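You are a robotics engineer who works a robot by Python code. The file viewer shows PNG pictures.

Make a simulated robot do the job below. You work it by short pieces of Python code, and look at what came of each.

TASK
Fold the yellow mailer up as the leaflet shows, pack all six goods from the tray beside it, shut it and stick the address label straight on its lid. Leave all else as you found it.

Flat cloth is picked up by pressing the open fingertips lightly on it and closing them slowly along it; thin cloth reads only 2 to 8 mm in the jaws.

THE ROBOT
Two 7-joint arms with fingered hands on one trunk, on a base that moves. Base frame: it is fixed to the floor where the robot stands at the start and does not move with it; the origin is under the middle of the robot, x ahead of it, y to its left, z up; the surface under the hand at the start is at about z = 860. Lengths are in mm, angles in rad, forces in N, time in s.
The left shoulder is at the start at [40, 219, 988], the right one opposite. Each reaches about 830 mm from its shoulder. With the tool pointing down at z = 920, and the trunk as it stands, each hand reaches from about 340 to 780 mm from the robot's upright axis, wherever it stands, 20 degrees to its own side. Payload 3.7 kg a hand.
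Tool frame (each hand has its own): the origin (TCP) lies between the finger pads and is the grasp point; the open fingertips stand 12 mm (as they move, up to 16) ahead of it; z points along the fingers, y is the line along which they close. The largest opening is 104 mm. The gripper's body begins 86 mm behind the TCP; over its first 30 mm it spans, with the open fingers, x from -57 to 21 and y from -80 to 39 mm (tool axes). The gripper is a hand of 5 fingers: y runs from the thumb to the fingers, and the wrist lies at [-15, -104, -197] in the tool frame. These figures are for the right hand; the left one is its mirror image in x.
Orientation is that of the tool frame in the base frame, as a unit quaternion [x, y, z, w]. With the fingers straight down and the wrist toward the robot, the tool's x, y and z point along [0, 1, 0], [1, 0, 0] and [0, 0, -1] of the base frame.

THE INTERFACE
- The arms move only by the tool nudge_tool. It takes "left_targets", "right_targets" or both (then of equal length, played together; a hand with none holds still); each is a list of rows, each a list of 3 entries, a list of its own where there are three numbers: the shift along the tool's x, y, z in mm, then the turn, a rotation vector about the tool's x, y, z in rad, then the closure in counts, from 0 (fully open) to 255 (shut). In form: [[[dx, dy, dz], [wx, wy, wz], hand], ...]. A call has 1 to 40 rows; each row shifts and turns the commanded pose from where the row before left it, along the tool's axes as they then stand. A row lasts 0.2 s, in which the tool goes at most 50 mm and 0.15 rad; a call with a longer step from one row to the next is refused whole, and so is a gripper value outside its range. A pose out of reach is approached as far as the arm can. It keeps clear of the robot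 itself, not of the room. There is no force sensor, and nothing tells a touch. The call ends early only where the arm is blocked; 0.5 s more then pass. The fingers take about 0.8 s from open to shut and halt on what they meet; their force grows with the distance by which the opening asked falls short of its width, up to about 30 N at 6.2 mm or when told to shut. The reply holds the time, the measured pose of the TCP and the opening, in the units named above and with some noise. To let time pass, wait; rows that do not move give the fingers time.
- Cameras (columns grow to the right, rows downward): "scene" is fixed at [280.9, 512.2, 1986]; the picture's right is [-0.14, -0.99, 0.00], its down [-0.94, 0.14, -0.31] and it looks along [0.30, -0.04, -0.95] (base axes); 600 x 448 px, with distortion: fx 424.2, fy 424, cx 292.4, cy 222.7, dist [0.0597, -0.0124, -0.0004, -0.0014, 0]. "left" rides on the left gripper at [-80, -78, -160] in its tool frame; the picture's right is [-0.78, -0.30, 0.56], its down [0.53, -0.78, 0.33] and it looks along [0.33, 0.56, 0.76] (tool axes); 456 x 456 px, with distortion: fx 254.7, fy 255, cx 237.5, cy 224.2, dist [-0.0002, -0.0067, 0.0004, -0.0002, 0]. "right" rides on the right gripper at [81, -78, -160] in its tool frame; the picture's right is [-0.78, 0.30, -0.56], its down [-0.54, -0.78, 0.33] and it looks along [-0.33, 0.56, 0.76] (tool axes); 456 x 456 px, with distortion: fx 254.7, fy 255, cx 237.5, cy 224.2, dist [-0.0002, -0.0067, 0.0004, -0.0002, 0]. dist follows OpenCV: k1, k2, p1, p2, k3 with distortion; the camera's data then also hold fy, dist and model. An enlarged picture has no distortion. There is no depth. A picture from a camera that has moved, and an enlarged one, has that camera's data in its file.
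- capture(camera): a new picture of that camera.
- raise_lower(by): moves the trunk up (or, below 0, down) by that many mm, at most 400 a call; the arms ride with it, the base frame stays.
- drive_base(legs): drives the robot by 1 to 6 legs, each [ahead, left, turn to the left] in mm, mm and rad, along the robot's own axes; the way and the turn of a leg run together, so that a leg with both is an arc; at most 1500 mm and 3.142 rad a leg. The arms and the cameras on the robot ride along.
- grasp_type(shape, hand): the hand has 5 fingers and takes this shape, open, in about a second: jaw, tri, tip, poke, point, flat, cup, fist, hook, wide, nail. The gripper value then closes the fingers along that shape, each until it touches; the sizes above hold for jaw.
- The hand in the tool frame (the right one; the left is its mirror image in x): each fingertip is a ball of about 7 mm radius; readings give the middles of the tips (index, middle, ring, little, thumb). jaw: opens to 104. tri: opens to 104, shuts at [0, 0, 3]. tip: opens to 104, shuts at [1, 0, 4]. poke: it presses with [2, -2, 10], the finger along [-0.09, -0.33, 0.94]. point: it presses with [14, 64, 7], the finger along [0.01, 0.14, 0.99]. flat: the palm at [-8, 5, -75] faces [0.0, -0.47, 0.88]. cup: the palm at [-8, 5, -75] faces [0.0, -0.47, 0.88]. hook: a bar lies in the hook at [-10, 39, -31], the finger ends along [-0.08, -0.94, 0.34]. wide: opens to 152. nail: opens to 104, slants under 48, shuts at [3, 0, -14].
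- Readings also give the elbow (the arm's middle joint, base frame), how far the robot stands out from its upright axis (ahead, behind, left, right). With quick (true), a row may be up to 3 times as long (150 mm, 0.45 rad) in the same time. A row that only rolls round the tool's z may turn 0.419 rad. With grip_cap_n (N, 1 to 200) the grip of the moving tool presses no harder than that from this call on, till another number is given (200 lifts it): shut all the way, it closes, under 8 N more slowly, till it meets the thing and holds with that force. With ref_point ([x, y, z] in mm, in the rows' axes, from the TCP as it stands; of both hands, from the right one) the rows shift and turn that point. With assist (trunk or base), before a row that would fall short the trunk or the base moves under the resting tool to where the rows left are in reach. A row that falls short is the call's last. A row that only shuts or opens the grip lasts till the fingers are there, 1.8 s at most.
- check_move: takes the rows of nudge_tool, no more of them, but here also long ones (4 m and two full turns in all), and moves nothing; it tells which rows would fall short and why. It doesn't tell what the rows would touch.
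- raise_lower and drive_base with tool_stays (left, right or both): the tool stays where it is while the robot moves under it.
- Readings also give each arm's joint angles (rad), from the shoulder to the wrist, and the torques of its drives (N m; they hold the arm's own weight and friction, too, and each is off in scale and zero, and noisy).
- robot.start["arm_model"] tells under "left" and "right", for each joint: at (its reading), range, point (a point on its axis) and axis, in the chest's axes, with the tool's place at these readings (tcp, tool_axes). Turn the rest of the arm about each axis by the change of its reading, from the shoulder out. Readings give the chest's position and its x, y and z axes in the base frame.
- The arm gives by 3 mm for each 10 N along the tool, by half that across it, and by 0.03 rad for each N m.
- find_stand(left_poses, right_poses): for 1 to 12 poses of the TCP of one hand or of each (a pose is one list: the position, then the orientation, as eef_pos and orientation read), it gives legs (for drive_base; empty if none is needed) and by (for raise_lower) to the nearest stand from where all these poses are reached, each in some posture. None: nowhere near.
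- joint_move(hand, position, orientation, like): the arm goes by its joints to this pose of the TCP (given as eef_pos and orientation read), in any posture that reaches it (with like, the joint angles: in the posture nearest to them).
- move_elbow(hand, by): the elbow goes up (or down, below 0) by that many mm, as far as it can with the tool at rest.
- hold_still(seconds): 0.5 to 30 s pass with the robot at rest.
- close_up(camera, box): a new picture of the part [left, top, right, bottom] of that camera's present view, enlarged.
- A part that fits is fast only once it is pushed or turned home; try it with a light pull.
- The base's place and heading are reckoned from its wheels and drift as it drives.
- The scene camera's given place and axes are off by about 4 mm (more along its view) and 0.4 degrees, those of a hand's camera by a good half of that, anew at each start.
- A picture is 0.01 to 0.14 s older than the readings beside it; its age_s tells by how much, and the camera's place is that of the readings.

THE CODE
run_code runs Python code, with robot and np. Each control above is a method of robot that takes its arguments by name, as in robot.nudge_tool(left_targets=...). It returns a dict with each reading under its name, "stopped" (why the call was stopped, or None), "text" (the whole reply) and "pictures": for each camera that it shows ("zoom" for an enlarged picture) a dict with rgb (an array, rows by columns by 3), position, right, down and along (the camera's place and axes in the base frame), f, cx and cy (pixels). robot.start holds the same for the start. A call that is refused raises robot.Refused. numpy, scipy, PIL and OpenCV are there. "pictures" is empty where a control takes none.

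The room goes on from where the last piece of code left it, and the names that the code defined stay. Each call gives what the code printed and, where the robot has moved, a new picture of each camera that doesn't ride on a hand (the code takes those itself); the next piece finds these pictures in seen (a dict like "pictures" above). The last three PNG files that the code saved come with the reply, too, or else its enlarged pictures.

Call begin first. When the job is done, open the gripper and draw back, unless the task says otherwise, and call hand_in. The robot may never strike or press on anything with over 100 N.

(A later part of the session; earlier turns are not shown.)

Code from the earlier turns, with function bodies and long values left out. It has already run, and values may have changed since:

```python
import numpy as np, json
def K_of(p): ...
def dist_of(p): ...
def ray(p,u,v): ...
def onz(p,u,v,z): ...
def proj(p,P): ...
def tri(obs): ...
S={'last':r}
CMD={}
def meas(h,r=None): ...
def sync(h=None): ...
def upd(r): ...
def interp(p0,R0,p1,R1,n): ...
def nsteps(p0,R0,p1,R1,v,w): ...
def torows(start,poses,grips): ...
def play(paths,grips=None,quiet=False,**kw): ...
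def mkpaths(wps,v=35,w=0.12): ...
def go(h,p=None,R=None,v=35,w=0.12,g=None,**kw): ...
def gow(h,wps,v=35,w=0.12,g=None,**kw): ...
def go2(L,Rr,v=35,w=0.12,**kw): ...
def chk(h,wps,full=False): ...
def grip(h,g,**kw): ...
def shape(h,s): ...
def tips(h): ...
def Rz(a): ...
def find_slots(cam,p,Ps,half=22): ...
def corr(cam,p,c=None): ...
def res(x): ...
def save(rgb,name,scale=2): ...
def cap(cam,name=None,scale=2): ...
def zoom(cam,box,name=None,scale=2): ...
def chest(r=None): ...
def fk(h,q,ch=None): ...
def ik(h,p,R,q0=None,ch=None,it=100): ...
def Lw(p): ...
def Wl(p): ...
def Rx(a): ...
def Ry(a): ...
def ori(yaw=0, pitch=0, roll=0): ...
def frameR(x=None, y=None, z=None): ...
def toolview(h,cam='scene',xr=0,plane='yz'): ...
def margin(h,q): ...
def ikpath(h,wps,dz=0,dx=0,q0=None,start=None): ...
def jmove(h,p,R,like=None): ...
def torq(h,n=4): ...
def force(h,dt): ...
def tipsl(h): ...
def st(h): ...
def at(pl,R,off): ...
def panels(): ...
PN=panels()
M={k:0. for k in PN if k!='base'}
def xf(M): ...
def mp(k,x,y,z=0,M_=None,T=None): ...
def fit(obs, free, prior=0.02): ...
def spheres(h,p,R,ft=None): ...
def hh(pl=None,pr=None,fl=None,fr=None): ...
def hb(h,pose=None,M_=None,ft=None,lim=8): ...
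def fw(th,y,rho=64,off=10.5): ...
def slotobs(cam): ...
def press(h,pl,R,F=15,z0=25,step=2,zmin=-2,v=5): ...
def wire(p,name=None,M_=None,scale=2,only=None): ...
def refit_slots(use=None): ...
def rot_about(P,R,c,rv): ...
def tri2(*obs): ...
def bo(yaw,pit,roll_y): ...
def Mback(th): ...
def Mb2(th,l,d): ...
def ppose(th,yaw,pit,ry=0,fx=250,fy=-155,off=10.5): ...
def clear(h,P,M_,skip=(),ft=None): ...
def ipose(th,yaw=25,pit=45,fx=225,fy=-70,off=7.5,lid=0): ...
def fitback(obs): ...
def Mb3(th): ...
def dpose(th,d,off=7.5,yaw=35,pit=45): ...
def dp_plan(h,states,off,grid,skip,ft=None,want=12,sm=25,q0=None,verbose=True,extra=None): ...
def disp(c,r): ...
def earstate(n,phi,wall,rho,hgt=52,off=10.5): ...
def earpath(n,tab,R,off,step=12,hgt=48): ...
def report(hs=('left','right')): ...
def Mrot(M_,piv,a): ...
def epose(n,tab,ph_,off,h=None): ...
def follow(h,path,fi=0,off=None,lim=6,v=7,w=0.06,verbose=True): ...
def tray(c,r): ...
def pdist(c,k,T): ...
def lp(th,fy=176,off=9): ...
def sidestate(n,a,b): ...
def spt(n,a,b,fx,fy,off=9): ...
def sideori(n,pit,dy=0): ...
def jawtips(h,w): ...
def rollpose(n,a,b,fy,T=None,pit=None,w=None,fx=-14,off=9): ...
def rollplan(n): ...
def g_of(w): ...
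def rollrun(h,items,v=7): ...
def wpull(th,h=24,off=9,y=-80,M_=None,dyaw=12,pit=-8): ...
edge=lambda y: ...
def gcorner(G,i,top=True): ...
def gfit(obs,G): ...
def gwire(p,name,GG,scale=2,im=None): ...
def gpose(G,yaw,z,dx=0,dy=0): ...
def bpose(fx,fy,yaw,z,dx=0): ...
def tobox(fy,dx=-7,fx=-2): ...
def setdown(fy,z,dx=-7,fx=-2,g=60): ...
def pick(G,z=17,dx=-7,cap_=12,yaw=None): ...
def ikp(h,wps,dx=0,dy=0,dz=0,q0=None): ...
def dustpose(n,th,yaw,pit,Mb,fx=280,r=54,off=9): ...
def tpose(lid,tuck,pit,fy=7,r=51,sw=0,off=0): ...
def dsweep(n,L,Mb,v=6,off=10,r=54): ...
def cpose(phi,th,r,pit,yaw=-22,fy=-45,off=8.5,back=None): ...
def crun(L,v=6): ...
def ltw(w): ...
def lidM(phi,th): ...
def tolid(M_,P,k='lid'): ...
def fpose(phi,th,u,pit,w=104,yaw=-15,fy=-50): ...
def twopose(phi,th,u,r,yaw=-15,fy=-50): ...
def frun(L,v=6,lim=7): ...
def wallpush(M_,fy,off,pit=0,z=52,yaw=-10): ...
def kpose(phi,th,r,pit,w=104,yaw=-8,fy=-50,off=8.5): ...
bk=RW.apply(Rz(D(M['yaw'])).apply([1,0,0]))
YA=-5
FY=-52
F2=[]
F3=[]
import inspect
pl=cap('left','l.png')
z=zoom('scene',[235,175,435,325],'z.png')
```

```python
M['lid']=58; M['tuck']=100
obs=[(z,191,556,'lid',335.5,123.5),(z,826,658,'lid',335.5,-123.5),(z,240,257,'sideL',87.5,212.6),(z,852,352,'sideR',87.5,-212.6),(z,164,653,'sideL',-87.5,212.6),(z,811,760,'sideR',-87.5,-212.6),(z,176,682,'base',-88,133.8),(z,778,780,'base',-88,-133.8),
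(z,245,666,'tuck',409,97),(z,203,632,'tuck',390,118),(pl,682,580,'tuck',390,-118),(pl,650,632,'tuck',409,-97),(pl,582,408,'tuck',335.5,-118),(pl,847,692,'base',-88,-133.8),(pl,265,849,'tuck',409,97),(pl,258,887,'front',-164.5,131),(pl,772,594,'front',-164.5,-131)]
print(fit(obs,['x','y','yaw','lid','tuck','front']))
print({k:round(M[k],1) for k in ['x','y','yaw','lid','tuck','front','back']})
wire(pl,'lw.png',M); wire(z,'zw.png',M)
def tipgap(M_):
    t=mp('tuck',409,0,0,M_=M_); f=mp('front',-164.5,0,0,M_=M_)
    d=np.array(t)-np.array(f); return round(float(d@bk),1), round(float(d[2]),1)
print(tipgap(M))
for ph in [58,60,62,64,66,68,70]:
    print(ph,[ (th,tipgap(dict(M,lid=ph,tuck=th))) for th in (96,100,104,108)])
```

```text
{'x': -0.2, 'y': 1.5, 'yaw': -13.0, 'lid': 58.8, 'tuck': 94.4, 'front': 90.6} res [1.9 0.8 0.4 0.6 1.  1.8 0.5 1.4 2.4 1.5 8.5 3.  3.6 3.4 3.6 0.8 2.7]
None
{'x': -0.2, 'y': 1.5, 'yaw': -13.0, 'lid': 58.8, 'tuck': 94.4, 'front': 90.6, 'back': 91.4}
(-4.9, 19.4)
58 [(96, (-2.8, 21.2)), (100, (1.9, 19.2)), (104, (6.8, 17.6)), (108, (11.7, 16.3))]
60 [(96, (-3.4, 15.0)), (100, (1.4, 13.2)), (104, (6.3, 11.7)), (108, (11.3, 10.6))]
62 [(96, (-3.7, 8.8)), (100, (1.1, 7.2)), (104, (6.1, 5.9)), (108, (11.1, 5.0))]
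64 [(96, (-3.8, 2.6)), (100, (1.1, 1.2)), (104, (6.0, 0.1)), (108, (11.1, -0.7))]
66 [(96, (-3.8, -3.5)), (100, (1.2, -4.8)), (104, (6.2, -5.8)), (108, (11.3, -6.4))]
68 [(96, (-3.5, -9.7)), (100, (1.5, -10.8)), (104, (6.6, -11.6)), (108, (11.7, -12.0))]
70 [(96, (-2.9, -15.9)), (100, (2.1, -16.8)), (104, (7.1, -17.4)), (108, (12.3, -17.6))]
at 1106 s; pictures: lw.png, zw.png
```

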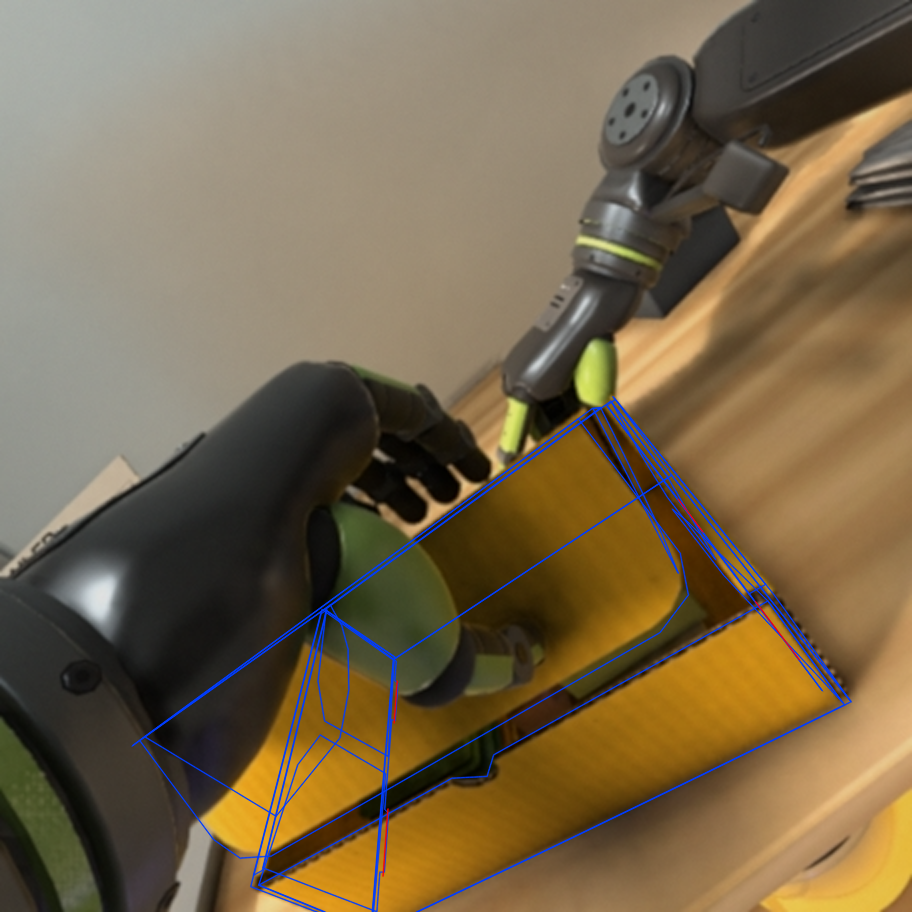

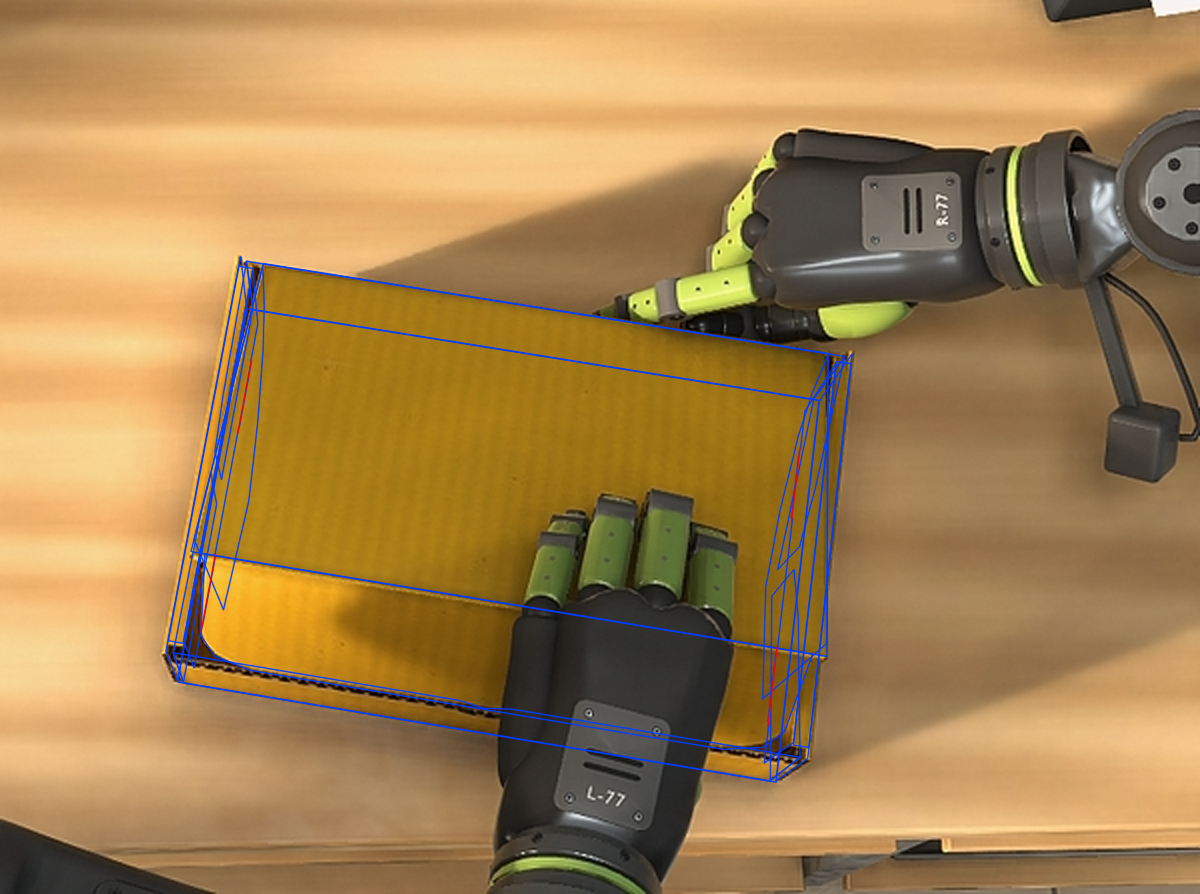

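```python
print(tolid(M,[Lw(np.array(t,float)) for t in tipsl('left')],'lid').round(1))
print(tolid(M,[Lw(np.array(t,float)) for t in tipsl('left')],'tuck').round(1))
G1=[twopose(60,th,130,52,YA,FY) for th in (106,111)]
for g in G1: print(Wl(g[0][0]).round(1), g[1])
print(Wl(CMD['left'][0]))
```

```text
[[299.2 -69.8  -8.3]
 [297.4 -53.4 -10.4]
 [301.3 -36.6 -11.4]
 [308.7 -22.  -18.7]
 [338.  -58.1  51.9]]
[[330.  -69.8  36.8]
 [328.1 -53.4  38.8]
 [326.7 -36.6  35. ]
 [319.  -22.   28.1]
 [387.1 -58.1  -6.5]]
Traceback (most recent call last):
  File "code180", line 4, in <module>
    for g in G1: print(Wl(g[0][0]).round(1), g[1])
                       ~~^^^^^^^^^
  File "code11", line 3, in Wl
    def Wl(p): return RW.inv().apply(np.array(p,float)-C0)
                                     ~~~~~~~~^^^^^^^^^
ValueError: setting an array element with a sequence. The requested array has an inhomogeneous shape after 1 dimensions. The detected shape was (2,) + inhomogeneous part.
at 1106 s; pictures: none, as the robot has not moved
```

```python
print(G1[0])
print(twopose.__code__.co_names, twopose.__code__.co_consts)
```

```text
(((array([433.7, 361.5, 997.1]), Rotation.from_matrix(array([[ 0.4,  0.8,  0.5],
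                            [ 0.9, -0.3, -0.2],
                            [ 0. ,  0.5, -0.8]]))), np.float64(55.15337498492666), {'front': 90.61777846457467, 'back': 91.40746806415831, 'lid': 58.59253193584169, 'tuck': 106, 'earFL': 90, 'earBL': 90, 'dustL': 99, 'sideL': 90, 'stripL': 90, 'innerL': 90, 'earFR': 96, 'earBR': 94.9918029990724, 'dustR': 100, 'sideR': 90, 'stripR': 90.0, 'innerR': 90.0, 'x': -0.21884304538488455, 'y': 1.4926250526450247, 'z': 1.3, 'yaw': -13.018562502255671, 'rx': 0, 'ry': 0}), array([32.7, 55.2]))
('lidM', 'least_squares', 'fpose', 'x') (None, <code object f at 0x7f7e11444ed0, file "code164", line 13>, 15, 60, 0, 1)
at 1106 s; pictures: none, as the robot has not moved
```

```python
G1=[twopose(60,th,130,52,YA,FY)[0] for th in (109,113)]
for g in G1: print(Wl(g[0][0]).round(1), g[1])
print(Wl(CMD['left'][0]))
frun(G1,v=3)
def rep(M_):
    T=[Lw(np.array(t,float)) for t in tipsl('left')]
    print('lid',tolid(M_,T,'lid').round(1)[:3].tolist(),'thumb',tolid(M_,T,'tuck').round(1)[4])
rep(dict(M,tuck=105)); st('left')
print(S['last'].keys())
pl=cap('left','l.png'); z=zoom('scene',[235,175,435,325],'z.png')
wire(pl,'lw.png',dict(M,tuck=105))
```

```text
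[-65.  -45.5 136.5] 53.56199598060949
[-63.4 -46.  135.8] 51.37390071042759
[-66.7 -44.5 141.3]
59 109 lag [-2.1  0.9 -0.4] w 57.7 54 idx [298.1 -68.3  -7.8] thumb [390.7 -57.4 -13.2]
59 113 lag [-3.  -0.2 -0.5] w 51.8 51 idx [299.8 -69.7  -5.3] thumb [389.  -58.8 -12.7]
lid [[299.8, -69.7, -5.8], [297.7, -52.6, -7.4], [301.2, -36.6, -9.6]] thumb [389.5 -58.8  -5.2]
left tcp [-66.5 -46.2 135.3] cmd [-63.4 -46.  135.8] rot [0.003, 0.006, -0.003] w 51.8 tips [[-42, -60, 151], [-36, -44, 151], [-34, -28, 155], [-35, -13, 166], [-91, -38, 113]]
dict_keys(['stopped', 'text', 'clock', 'left_eef_pos', 'left_orientation', 'left_width', 'left_shape', 'left_fingertips', 'left_joint angles', 'left_joint torques', 'left_elbow', 'right_eef_pos', 'right_orientation', 'right_width', 'right_shape', 'right_fingertips', 'right_joint angles', 'right_joint torques', 'right_elbow', "left joints allow a turn about the tool's z of", 'trunk travel left (down, up)', 'robot x, y, heading', 'stands out', 'chest position', 'chest axes', 'pictures'])
at 1108 s; pictures: scene, l.png, z.png, lw.png
```

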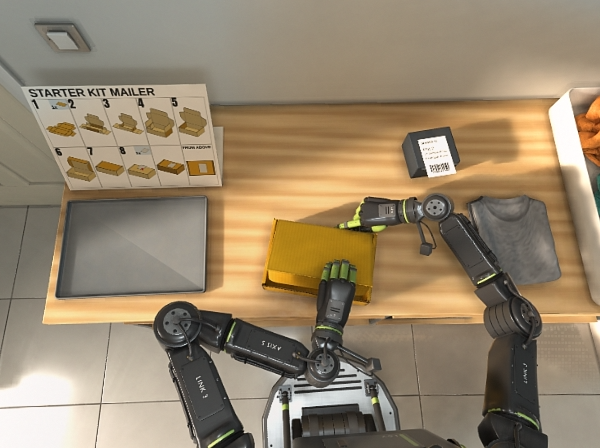

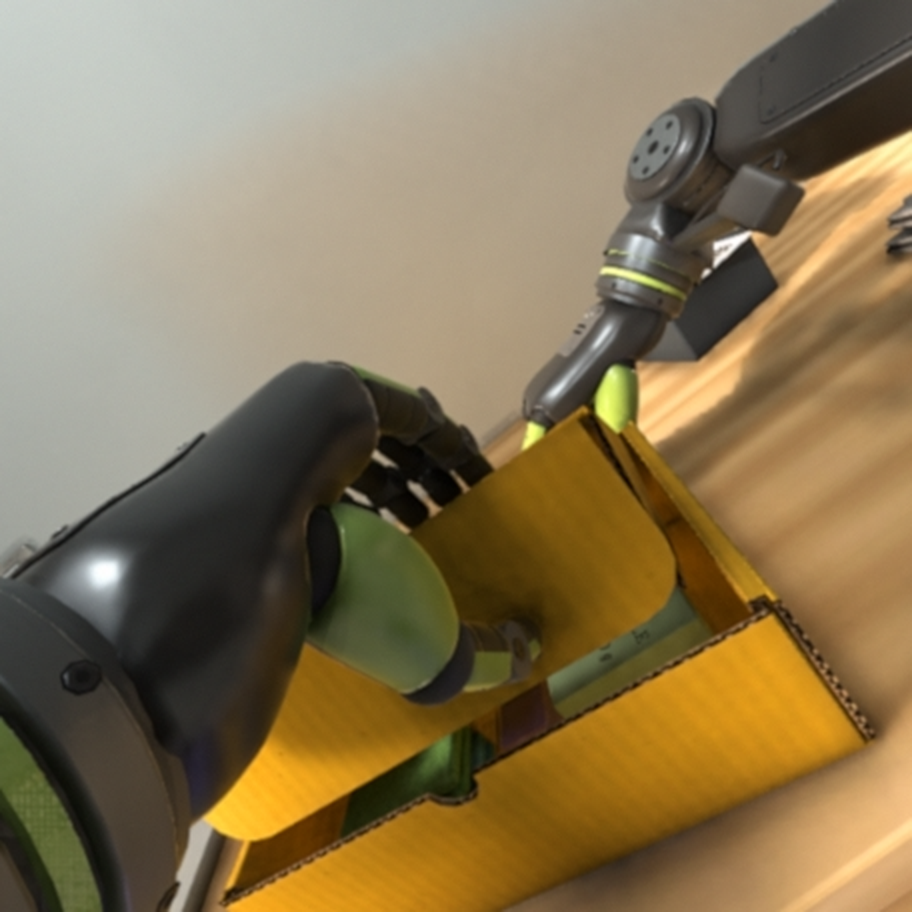

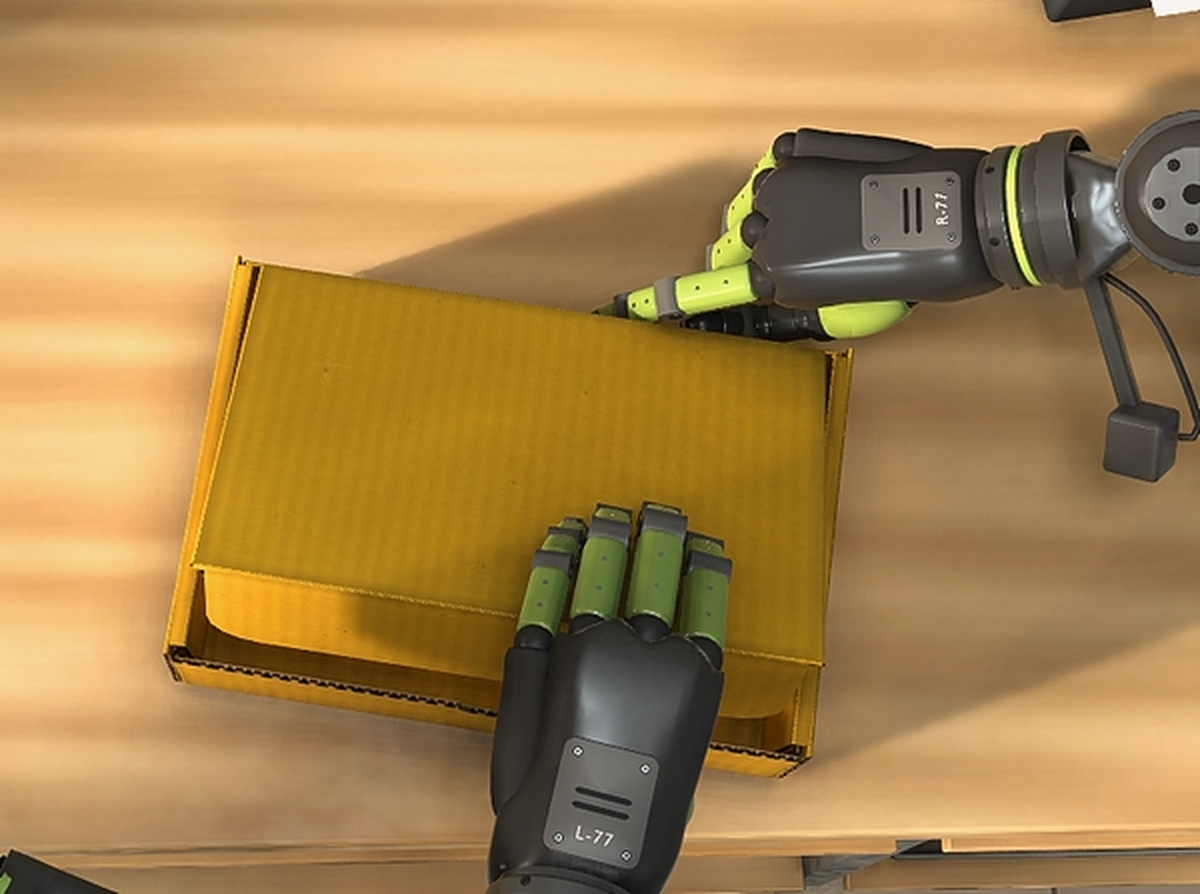

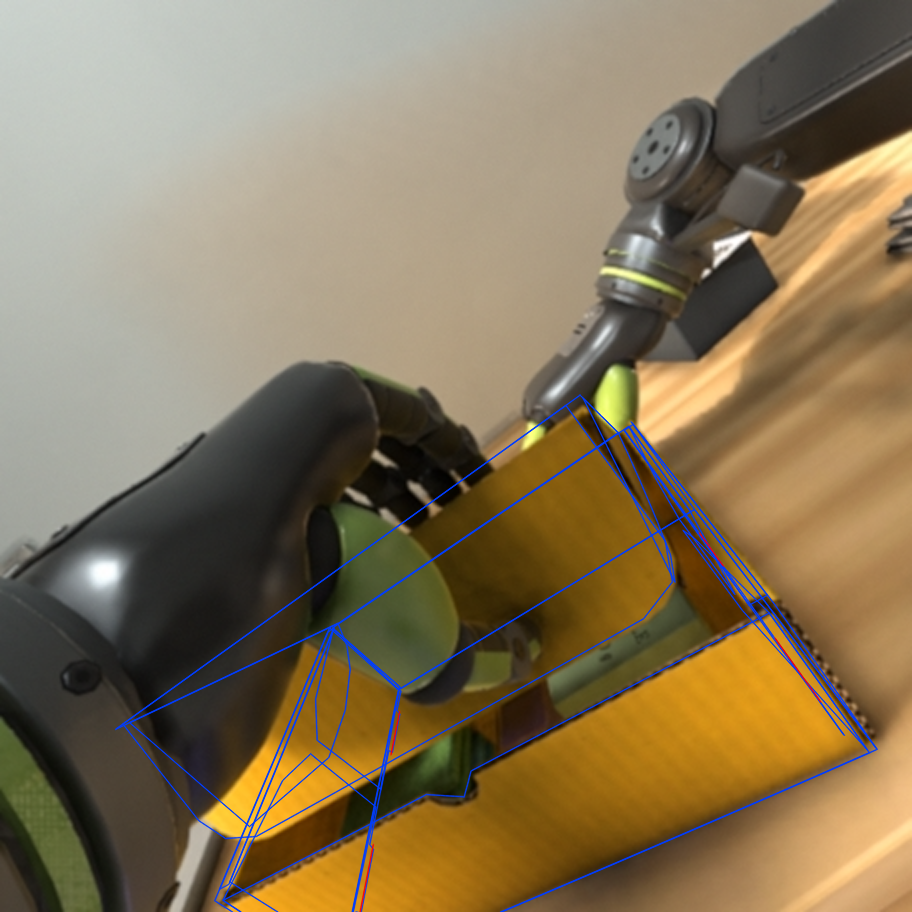

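```python
G2=[twopose(ph,th,130,50,YA,FY)[0] for ph,th in ((63.5,112),(67,111),(70,109))]
for g in G2: print(Wl(g[0][0]).round(1), g[1])
print(chk('left',[g[0] for g in G2]))
frun(G2[:2],v=3)
st('left'); print(S['last']['left_joint angles'])
pl=cap('left','l.png'); z=zoom('scene',[235,175,435,325],'z.png')
wire(pl,'lw.png',dict(M,lid=67.5,tuck=105))
```

```text
[-66.8 -45.3 128.5] 50.50023571955762
[-69.9 -44.6 120. ] 50.98830905931044
[-72.6 -44.  112.6] 52.009486308969805
left every row is in reach
True
62 112 lag [-3.   1.2 -1.5] w 51.6 51 idx [299.7 -68.5  -4.8] thumb [388.2 -57.5 -13.2]
66 111 lag [-1.9  0.9 -1.7] w 51.5 51 idx [298.7 -68.2  -5.9] thumb [386.8 -58.2 -11.9]
left tcp [-71.8 -43.7 118.3] cmd [-69.9 -44.6 120. ] rot [0.003, 0.002, 0.004] w 51.5 tips [[-48, -57, 137], [-42, -41, 137], [-40, -26, 140], [-41, -10, 151], [-94, -37, 95]]
[1.335, 0.487, -1.805, 2.442, -0.19, -1.662, 1.642]
at 1110 s; pictures: scene, l.png, z.png, lw.png
```

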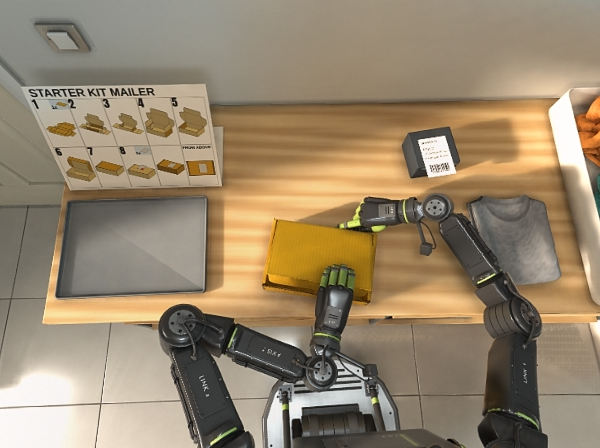

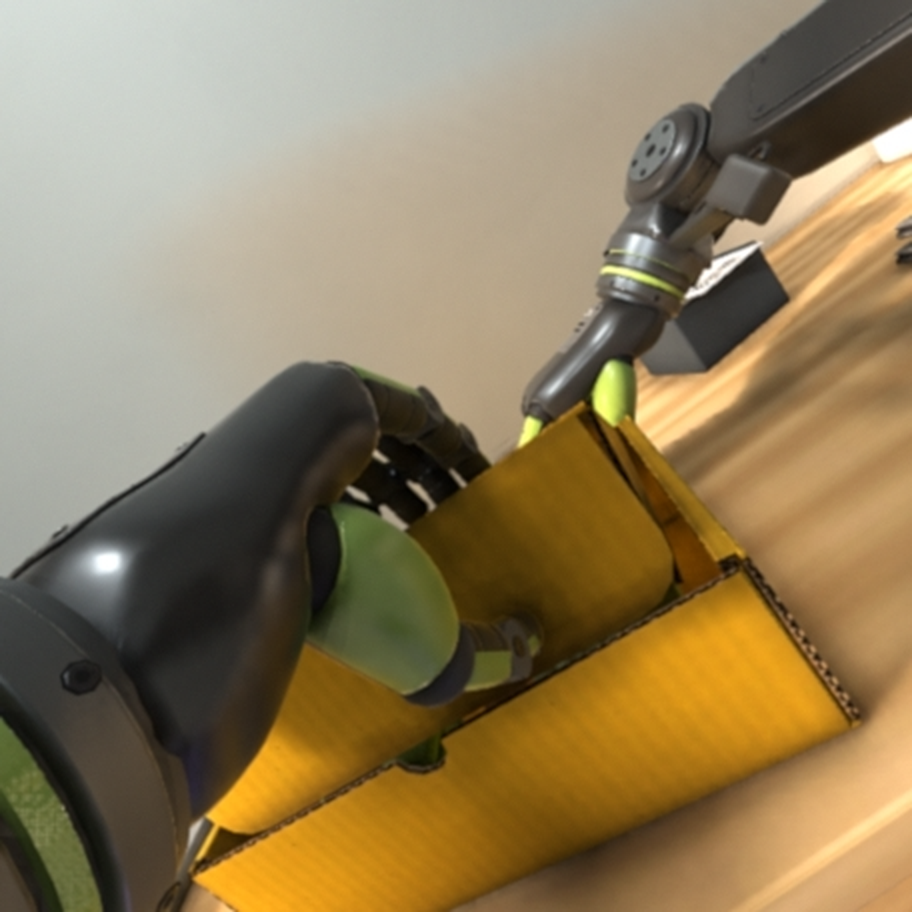

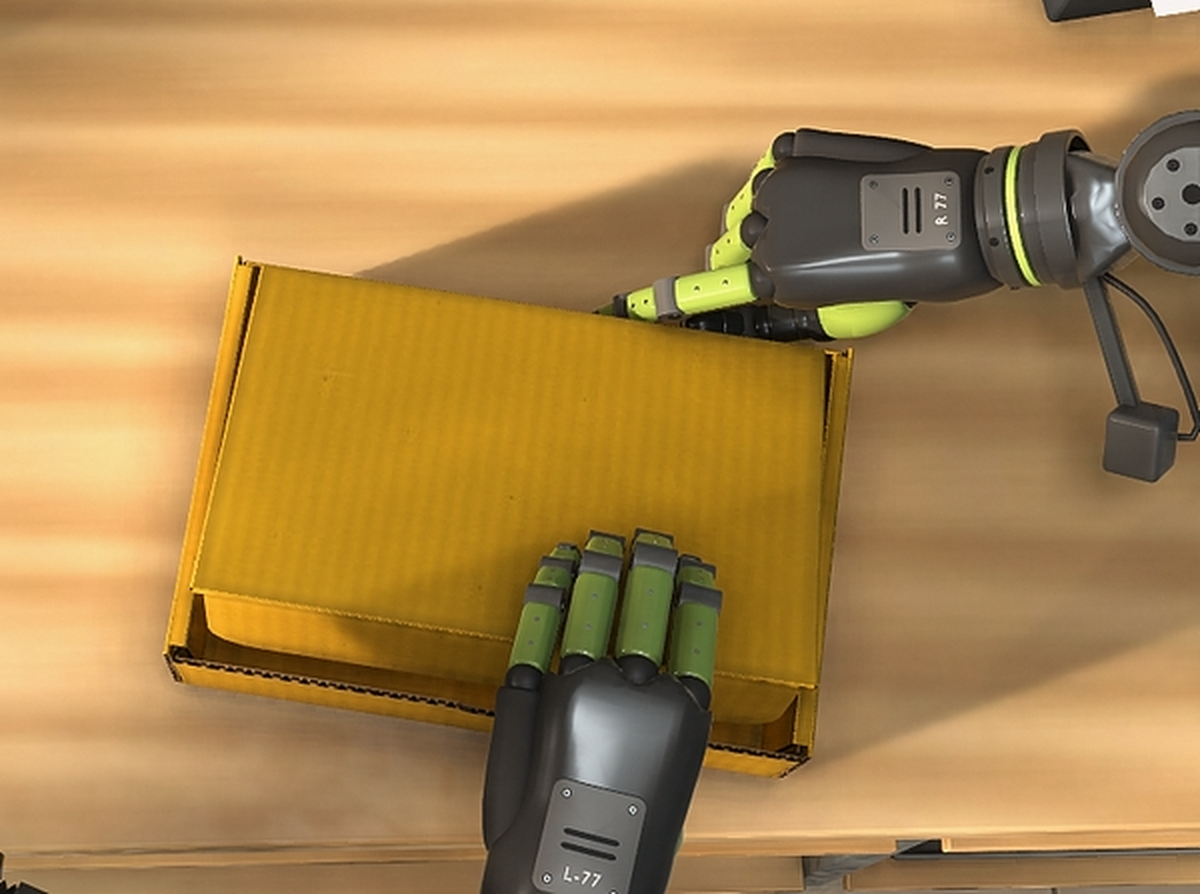

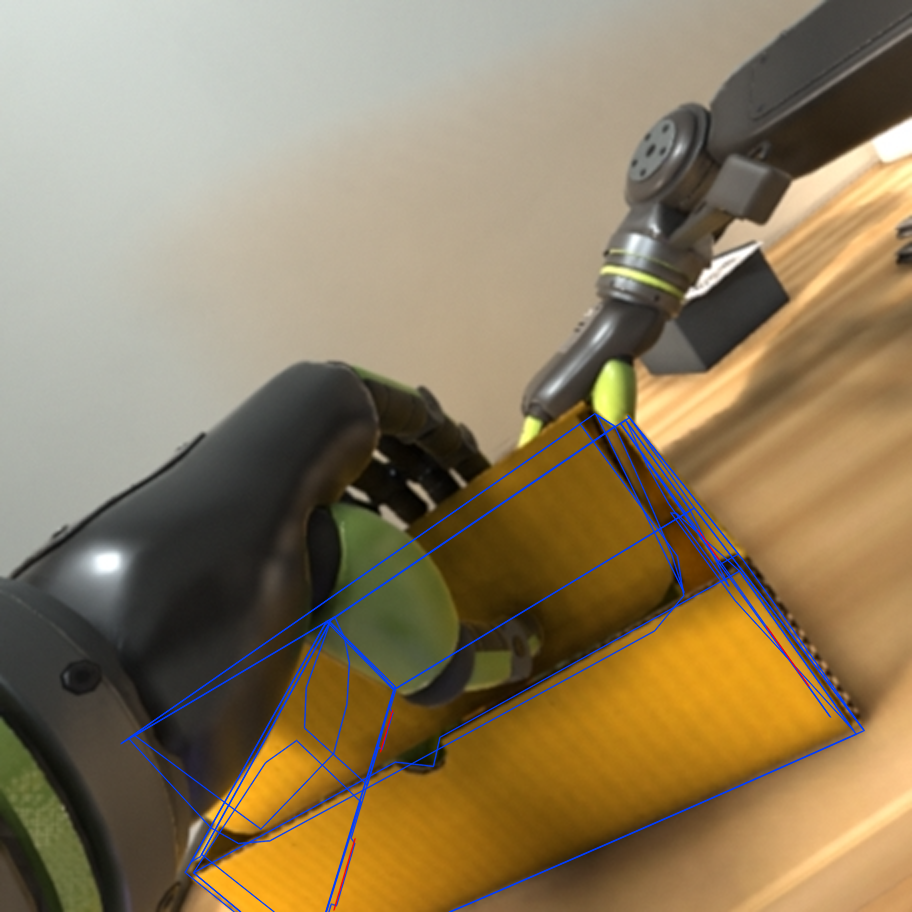

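```python
frun(G2[2:],v=3)
st('left'); print(S['last']['left_joint angles'])
pl=cap('left','l.png'); z=zoom('scene',[235,175,435,325],'z.png')
wire(pl,'lw.png',dict(M,lid=69,tuck=104))
```

```text
69 109 lag [-2.9  1.4 -0.4] w 51.1 52 idx [300.8 -68.   -6.4] thumb [386.5 -58.5 -11.8]
left tcp [-75.5 -42.6 112.2] cmd [-72.6 -44.  112.6] rot [0.003, -0.005, 0.002] w 51.1 tips [[-53, -56, 132], [-47, -40, 132], [-44, -24, 135], [-46, -8, 145], [-97, -36, 87]]
[1.299, 0.485, -1.862, 2.429, -0.302, -1.667, 1.665]
at 1111 s; pictures: scene, l.png, z.png, lw.png
```

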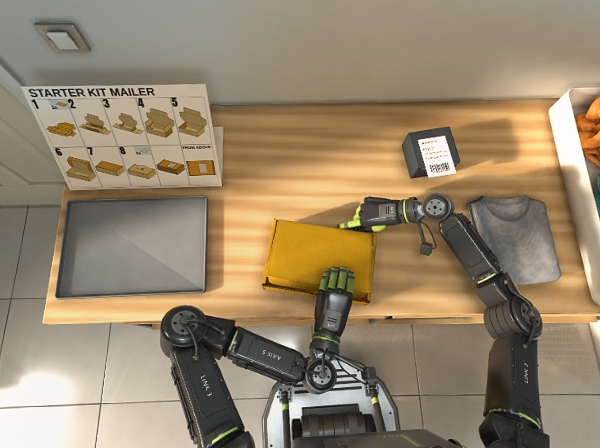

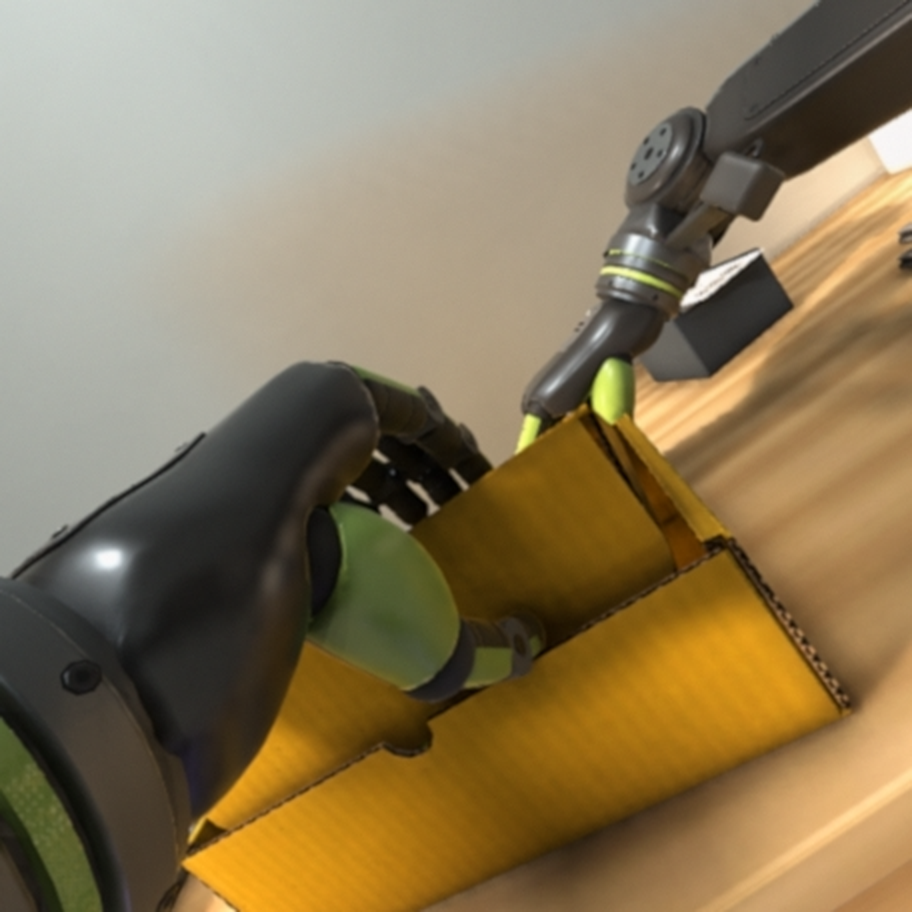

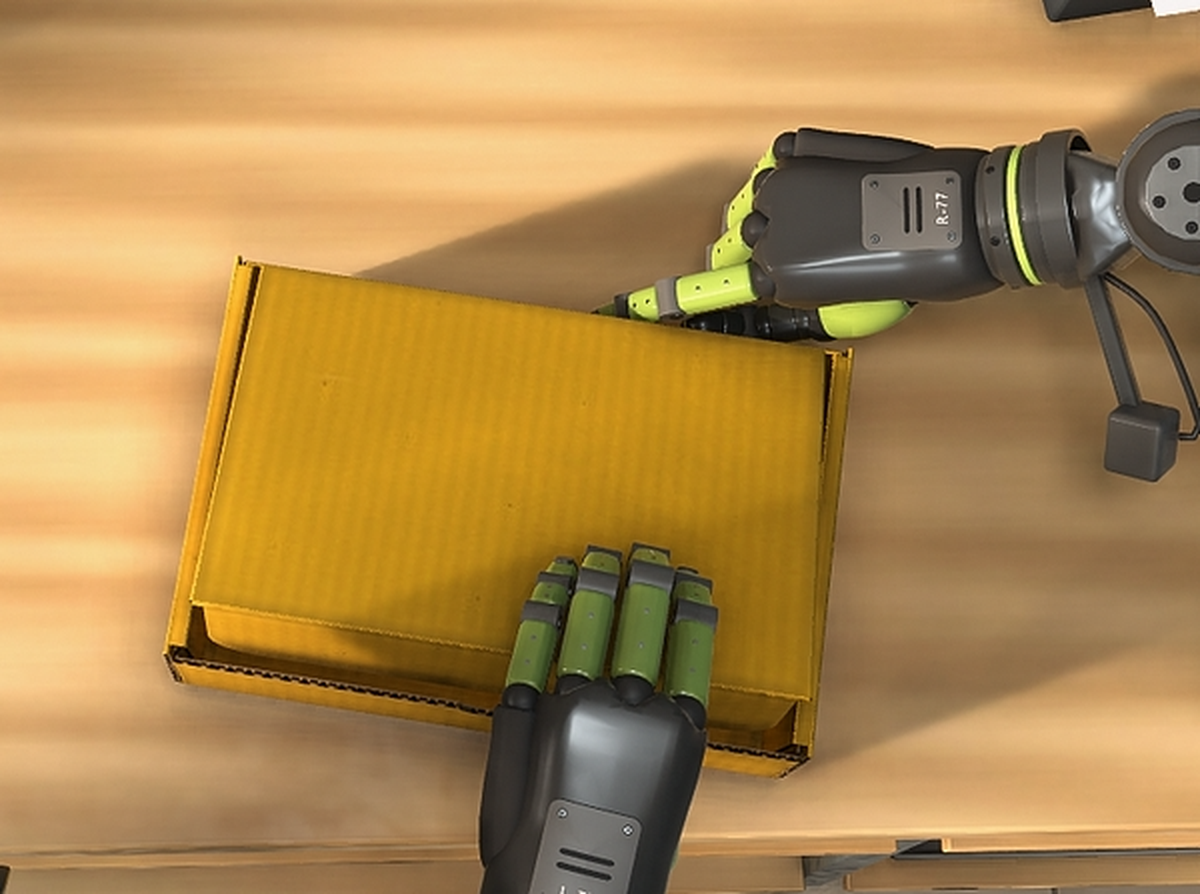

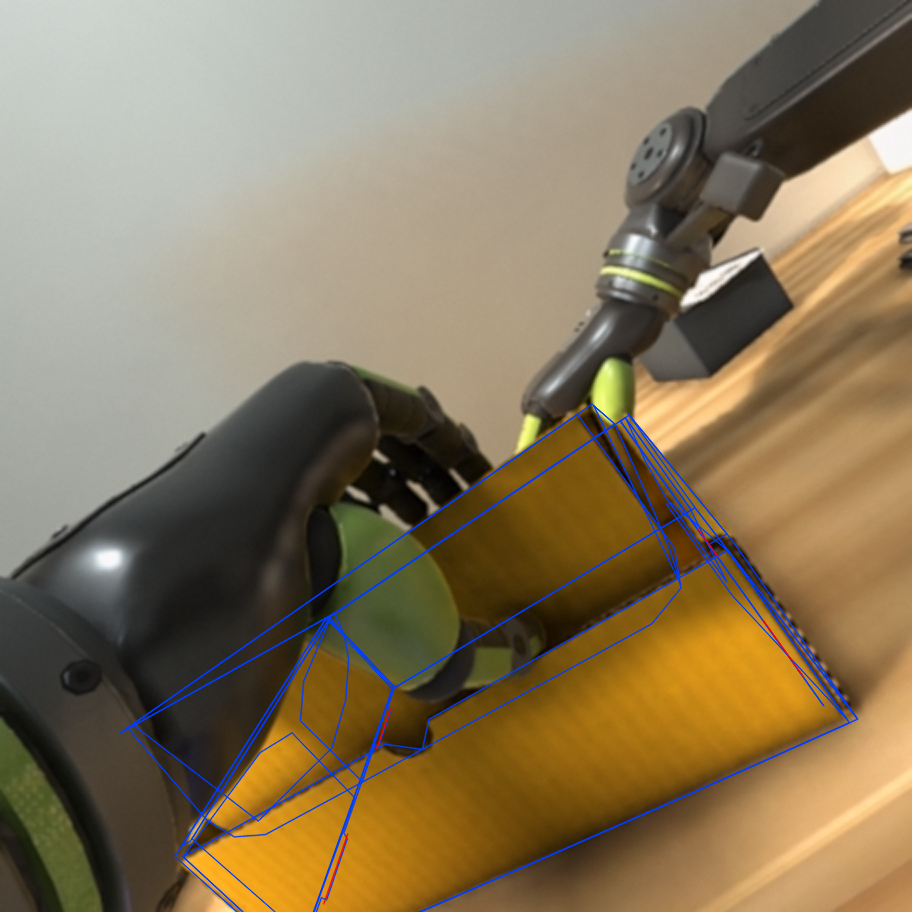

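```python
print(twopose(70,109,130,50,YA,FY)[1])
G3=[fpose(70,105,130,pit,w,YA,FY) for pit,w in ((32,60),(26,72),(20,86),(14,100))]
for g in G3:
    (P,R),w,M_=g
    T=np.array(jawtips('left',w)); Tw=P+R.apply(T)
    print(Wl(P).round(1),w,[Wl(t).round(0).tolist() for t in Tw[[0,1,4]]], tolid(M_,Tw,'lid').round(1)[:3,2], tolid(M_,Tw,'tuck').round(1)[4])
G4=[fpose(ph,95,135,12,100,YA,FY) for ph in (73,76,79,82,85,88,90)]
print(chk('left',[g[0] for g in G3+G4]))
```

```text
[43.4 52. ]
[-79.1 -41.9 116.1] 60 [[-49.0, -58.0, 133.0], [-44.0, -42.0, 133.0], [-107.0, -33.0, 94.0]] [ -8.5  -9.  -12.4] [381.1 -57.5 -20.1]
[-85.7 -39.8 117. ] 72 [[-49.0, -58.0, 133.0], [-44.0, -42.0, 133.0], [-121.0, -28.0, 95.0]] [ -8.5  -9.  -12.7] [380.8 -56.2 -34.6]
[-93.3 -37.3 118.9] 86 [[-49.0, -58.0, 133.0], [-44.0, -42.0, 133.0], [-137.0, -23.0, 99.0]] [ -8.5  -9.  -12.8] [378.8 -54.8 -51.4]
[-100.9  -34.8  122.3] 100 [[-49.0, -58.0, 133.0], [-44.0, -42.0, 133.0], [-153.0, -18.0, 106.0]] [ -8.5  -9.  -13. ] [373.6 -53.3 -68.5]
left every row is in reach
True
at 1111 s; pictures: scene
```

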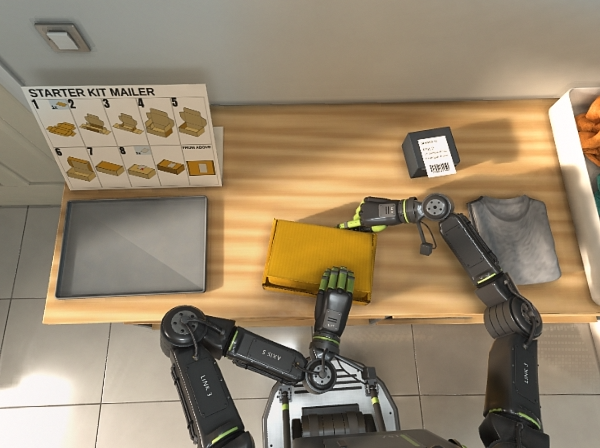

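```python
G3=[fpose(70.5,105,131,pit,w,YA,FY) for pit,w in ((38,55),(32,62),(26,72),(20,86),(14,100))]
frun(G3,v=4)
st('left'); print(S['last']['left_joint angles'])
pl=cap('left','l.png'); z=zoom('scene',[235,175,435,325],'z.png')
wire(pl,'lw.png',dict(M,lid=69,tuck=100))
```

```text
69 105 lag [-1.4  1.3 -0.8] w 55.3 55 idx [299.7 -67.5  -6.8] thumb [383.8 -58.  -14.4]
69 105 lag [-0.4 -0.3 -2.5] w 63.7 62 idx [297.  -68.9  -6.3] thumb [385.5 -57.6 -24. ]
69 105 lag [-0.4  0.4 -0.6] w 72.8 72 idx [298.6 -68.9  -8. ] thumb [381.3 -55.9 -36.6]
69 105 lag [-0.5  0.4 -1.5] w 86.5 86 idx [298.8 -69.2  -7.3] thumb [379.7 -54.2 -54.4]
69 105 lag [-1.1  0.2  0.7] w 98.1 100 idx [300.3 -68.9  -9.6] thumb [370.6 -53.5 -72.2]
left tcp [-103.3  -34.3  122.3] cmd [-102.3  -34.5  121.6] rot [0.004, -0.001, 0.005] w 98.1 tips [[-52, -57, 133], [-45, -41, 133], [-42, -24, 136], [-43, -9, 154], [-156, -17, 107]]
[1.47, 0.475, -1.504, 2.419, 0.628, -1.665, 1.538]
at 1117 s; pictures: scene, l.png, z.png, lw.png
```

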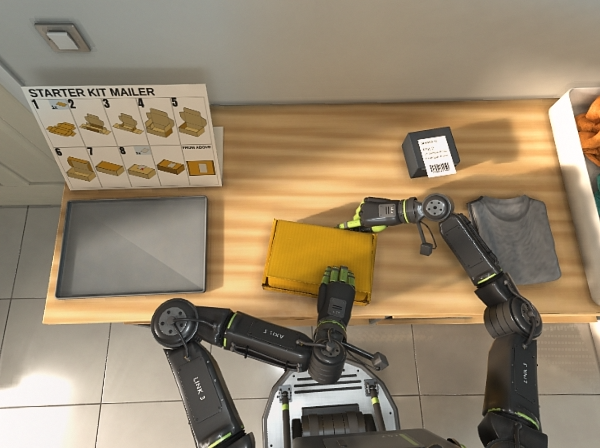

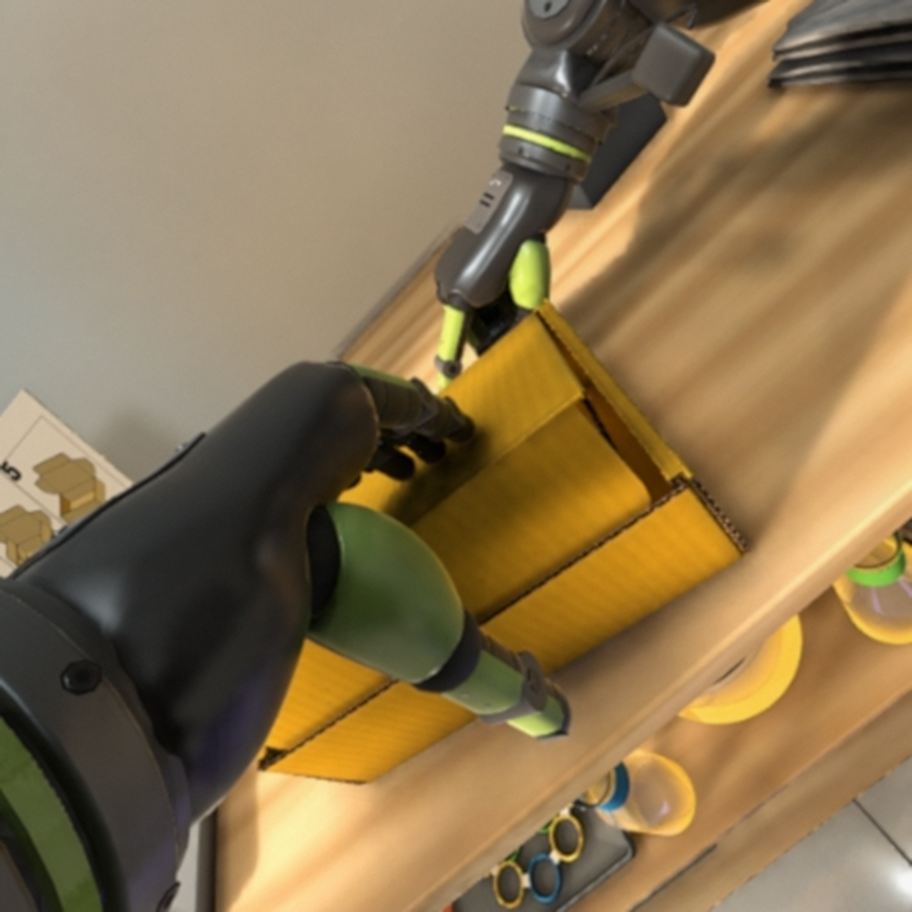

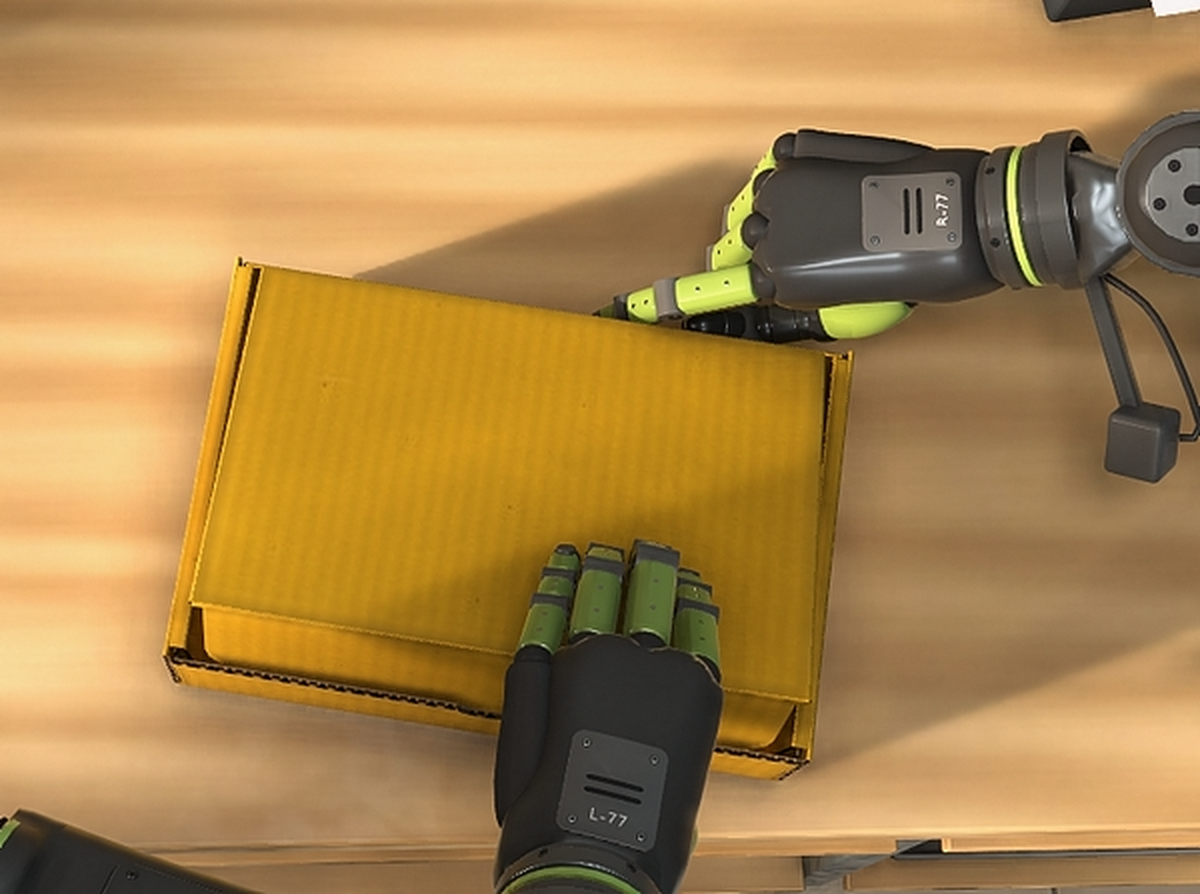

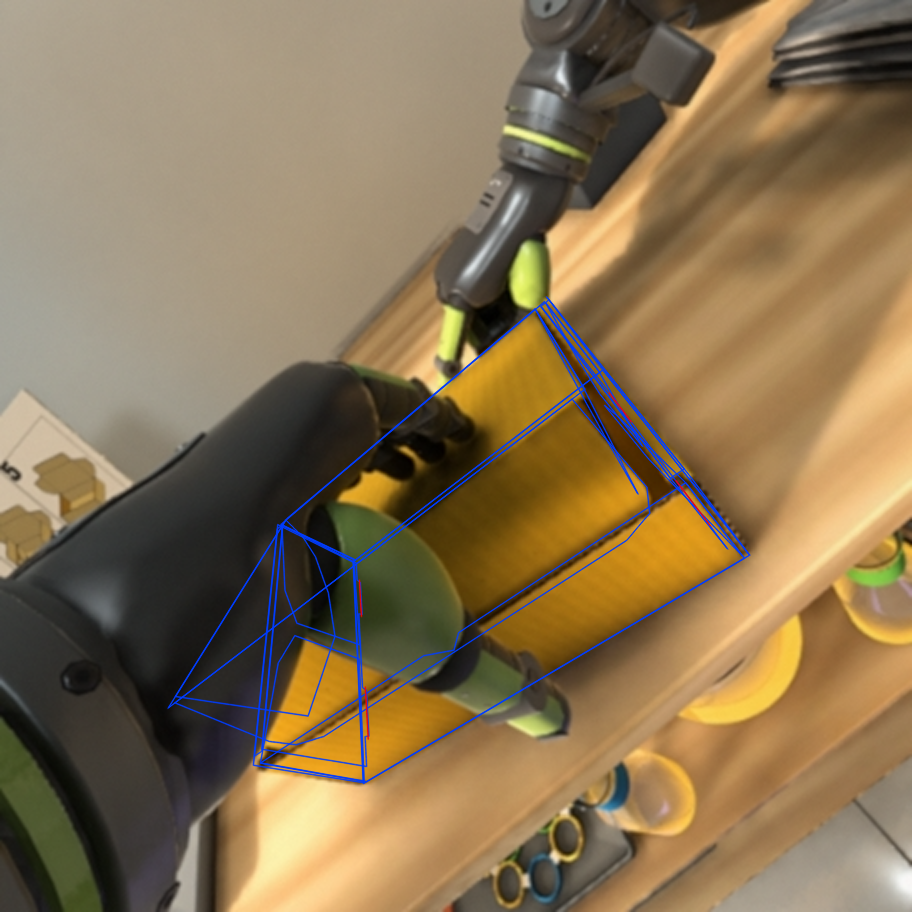

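```python
G4=[fpose(ph,95,u,13,100,YA,FY) for ph,u in ((73,131),(76,131),(79,131),(82,131))]
frun(G4,v=4,lim=4.5)
st('left'); print(S['last']['left_joint angles'])
pl=cap('left','l.png'); z=zoom('scene',[235,175,435,325],'z.png')
wire(pl,'lw.png',G4[-1][2])
```

```text
72 95 lag [-1.  -0.6  0.1] w 99.7 100 idx [299.1 -69.5  -9.5] thumb [377.3 -54.4 -67.4]
75 95 lag [-2.  -0.6 -1.2] w 98.5 100 idx [302.6 -70.   -5.7] thumb [372.9 -54.4 -70.6]
78 95 lag [-0.2 -1.  -0.3] w 95.8 100 idx [305.5 -67.9  -4.1] thumb [366.3 -54.5 -70.9]
81 95 lag [-0.2 -0.2 -1.6] w 95.8 100 idx [306.  -68.5  -3.3] thumb [362.  -53.7 -72.8]
left tcp [-110.5  -32.9   95.6] cmd [-110.2  -32.6   97.2] rot [-0.0, -0.009, 0.003] w 95.8 tips [[-66, -54, 102], [-55, -40, 105], [-49, -23, 109], [-50, -8, 127], [-164, -16, 81]]
[1.412, 0.48, -1.559, 2.436, 0.548, -1.665, 1.559]
at 1120 s; pictures: scene, l.png, z.png, lw.png
```

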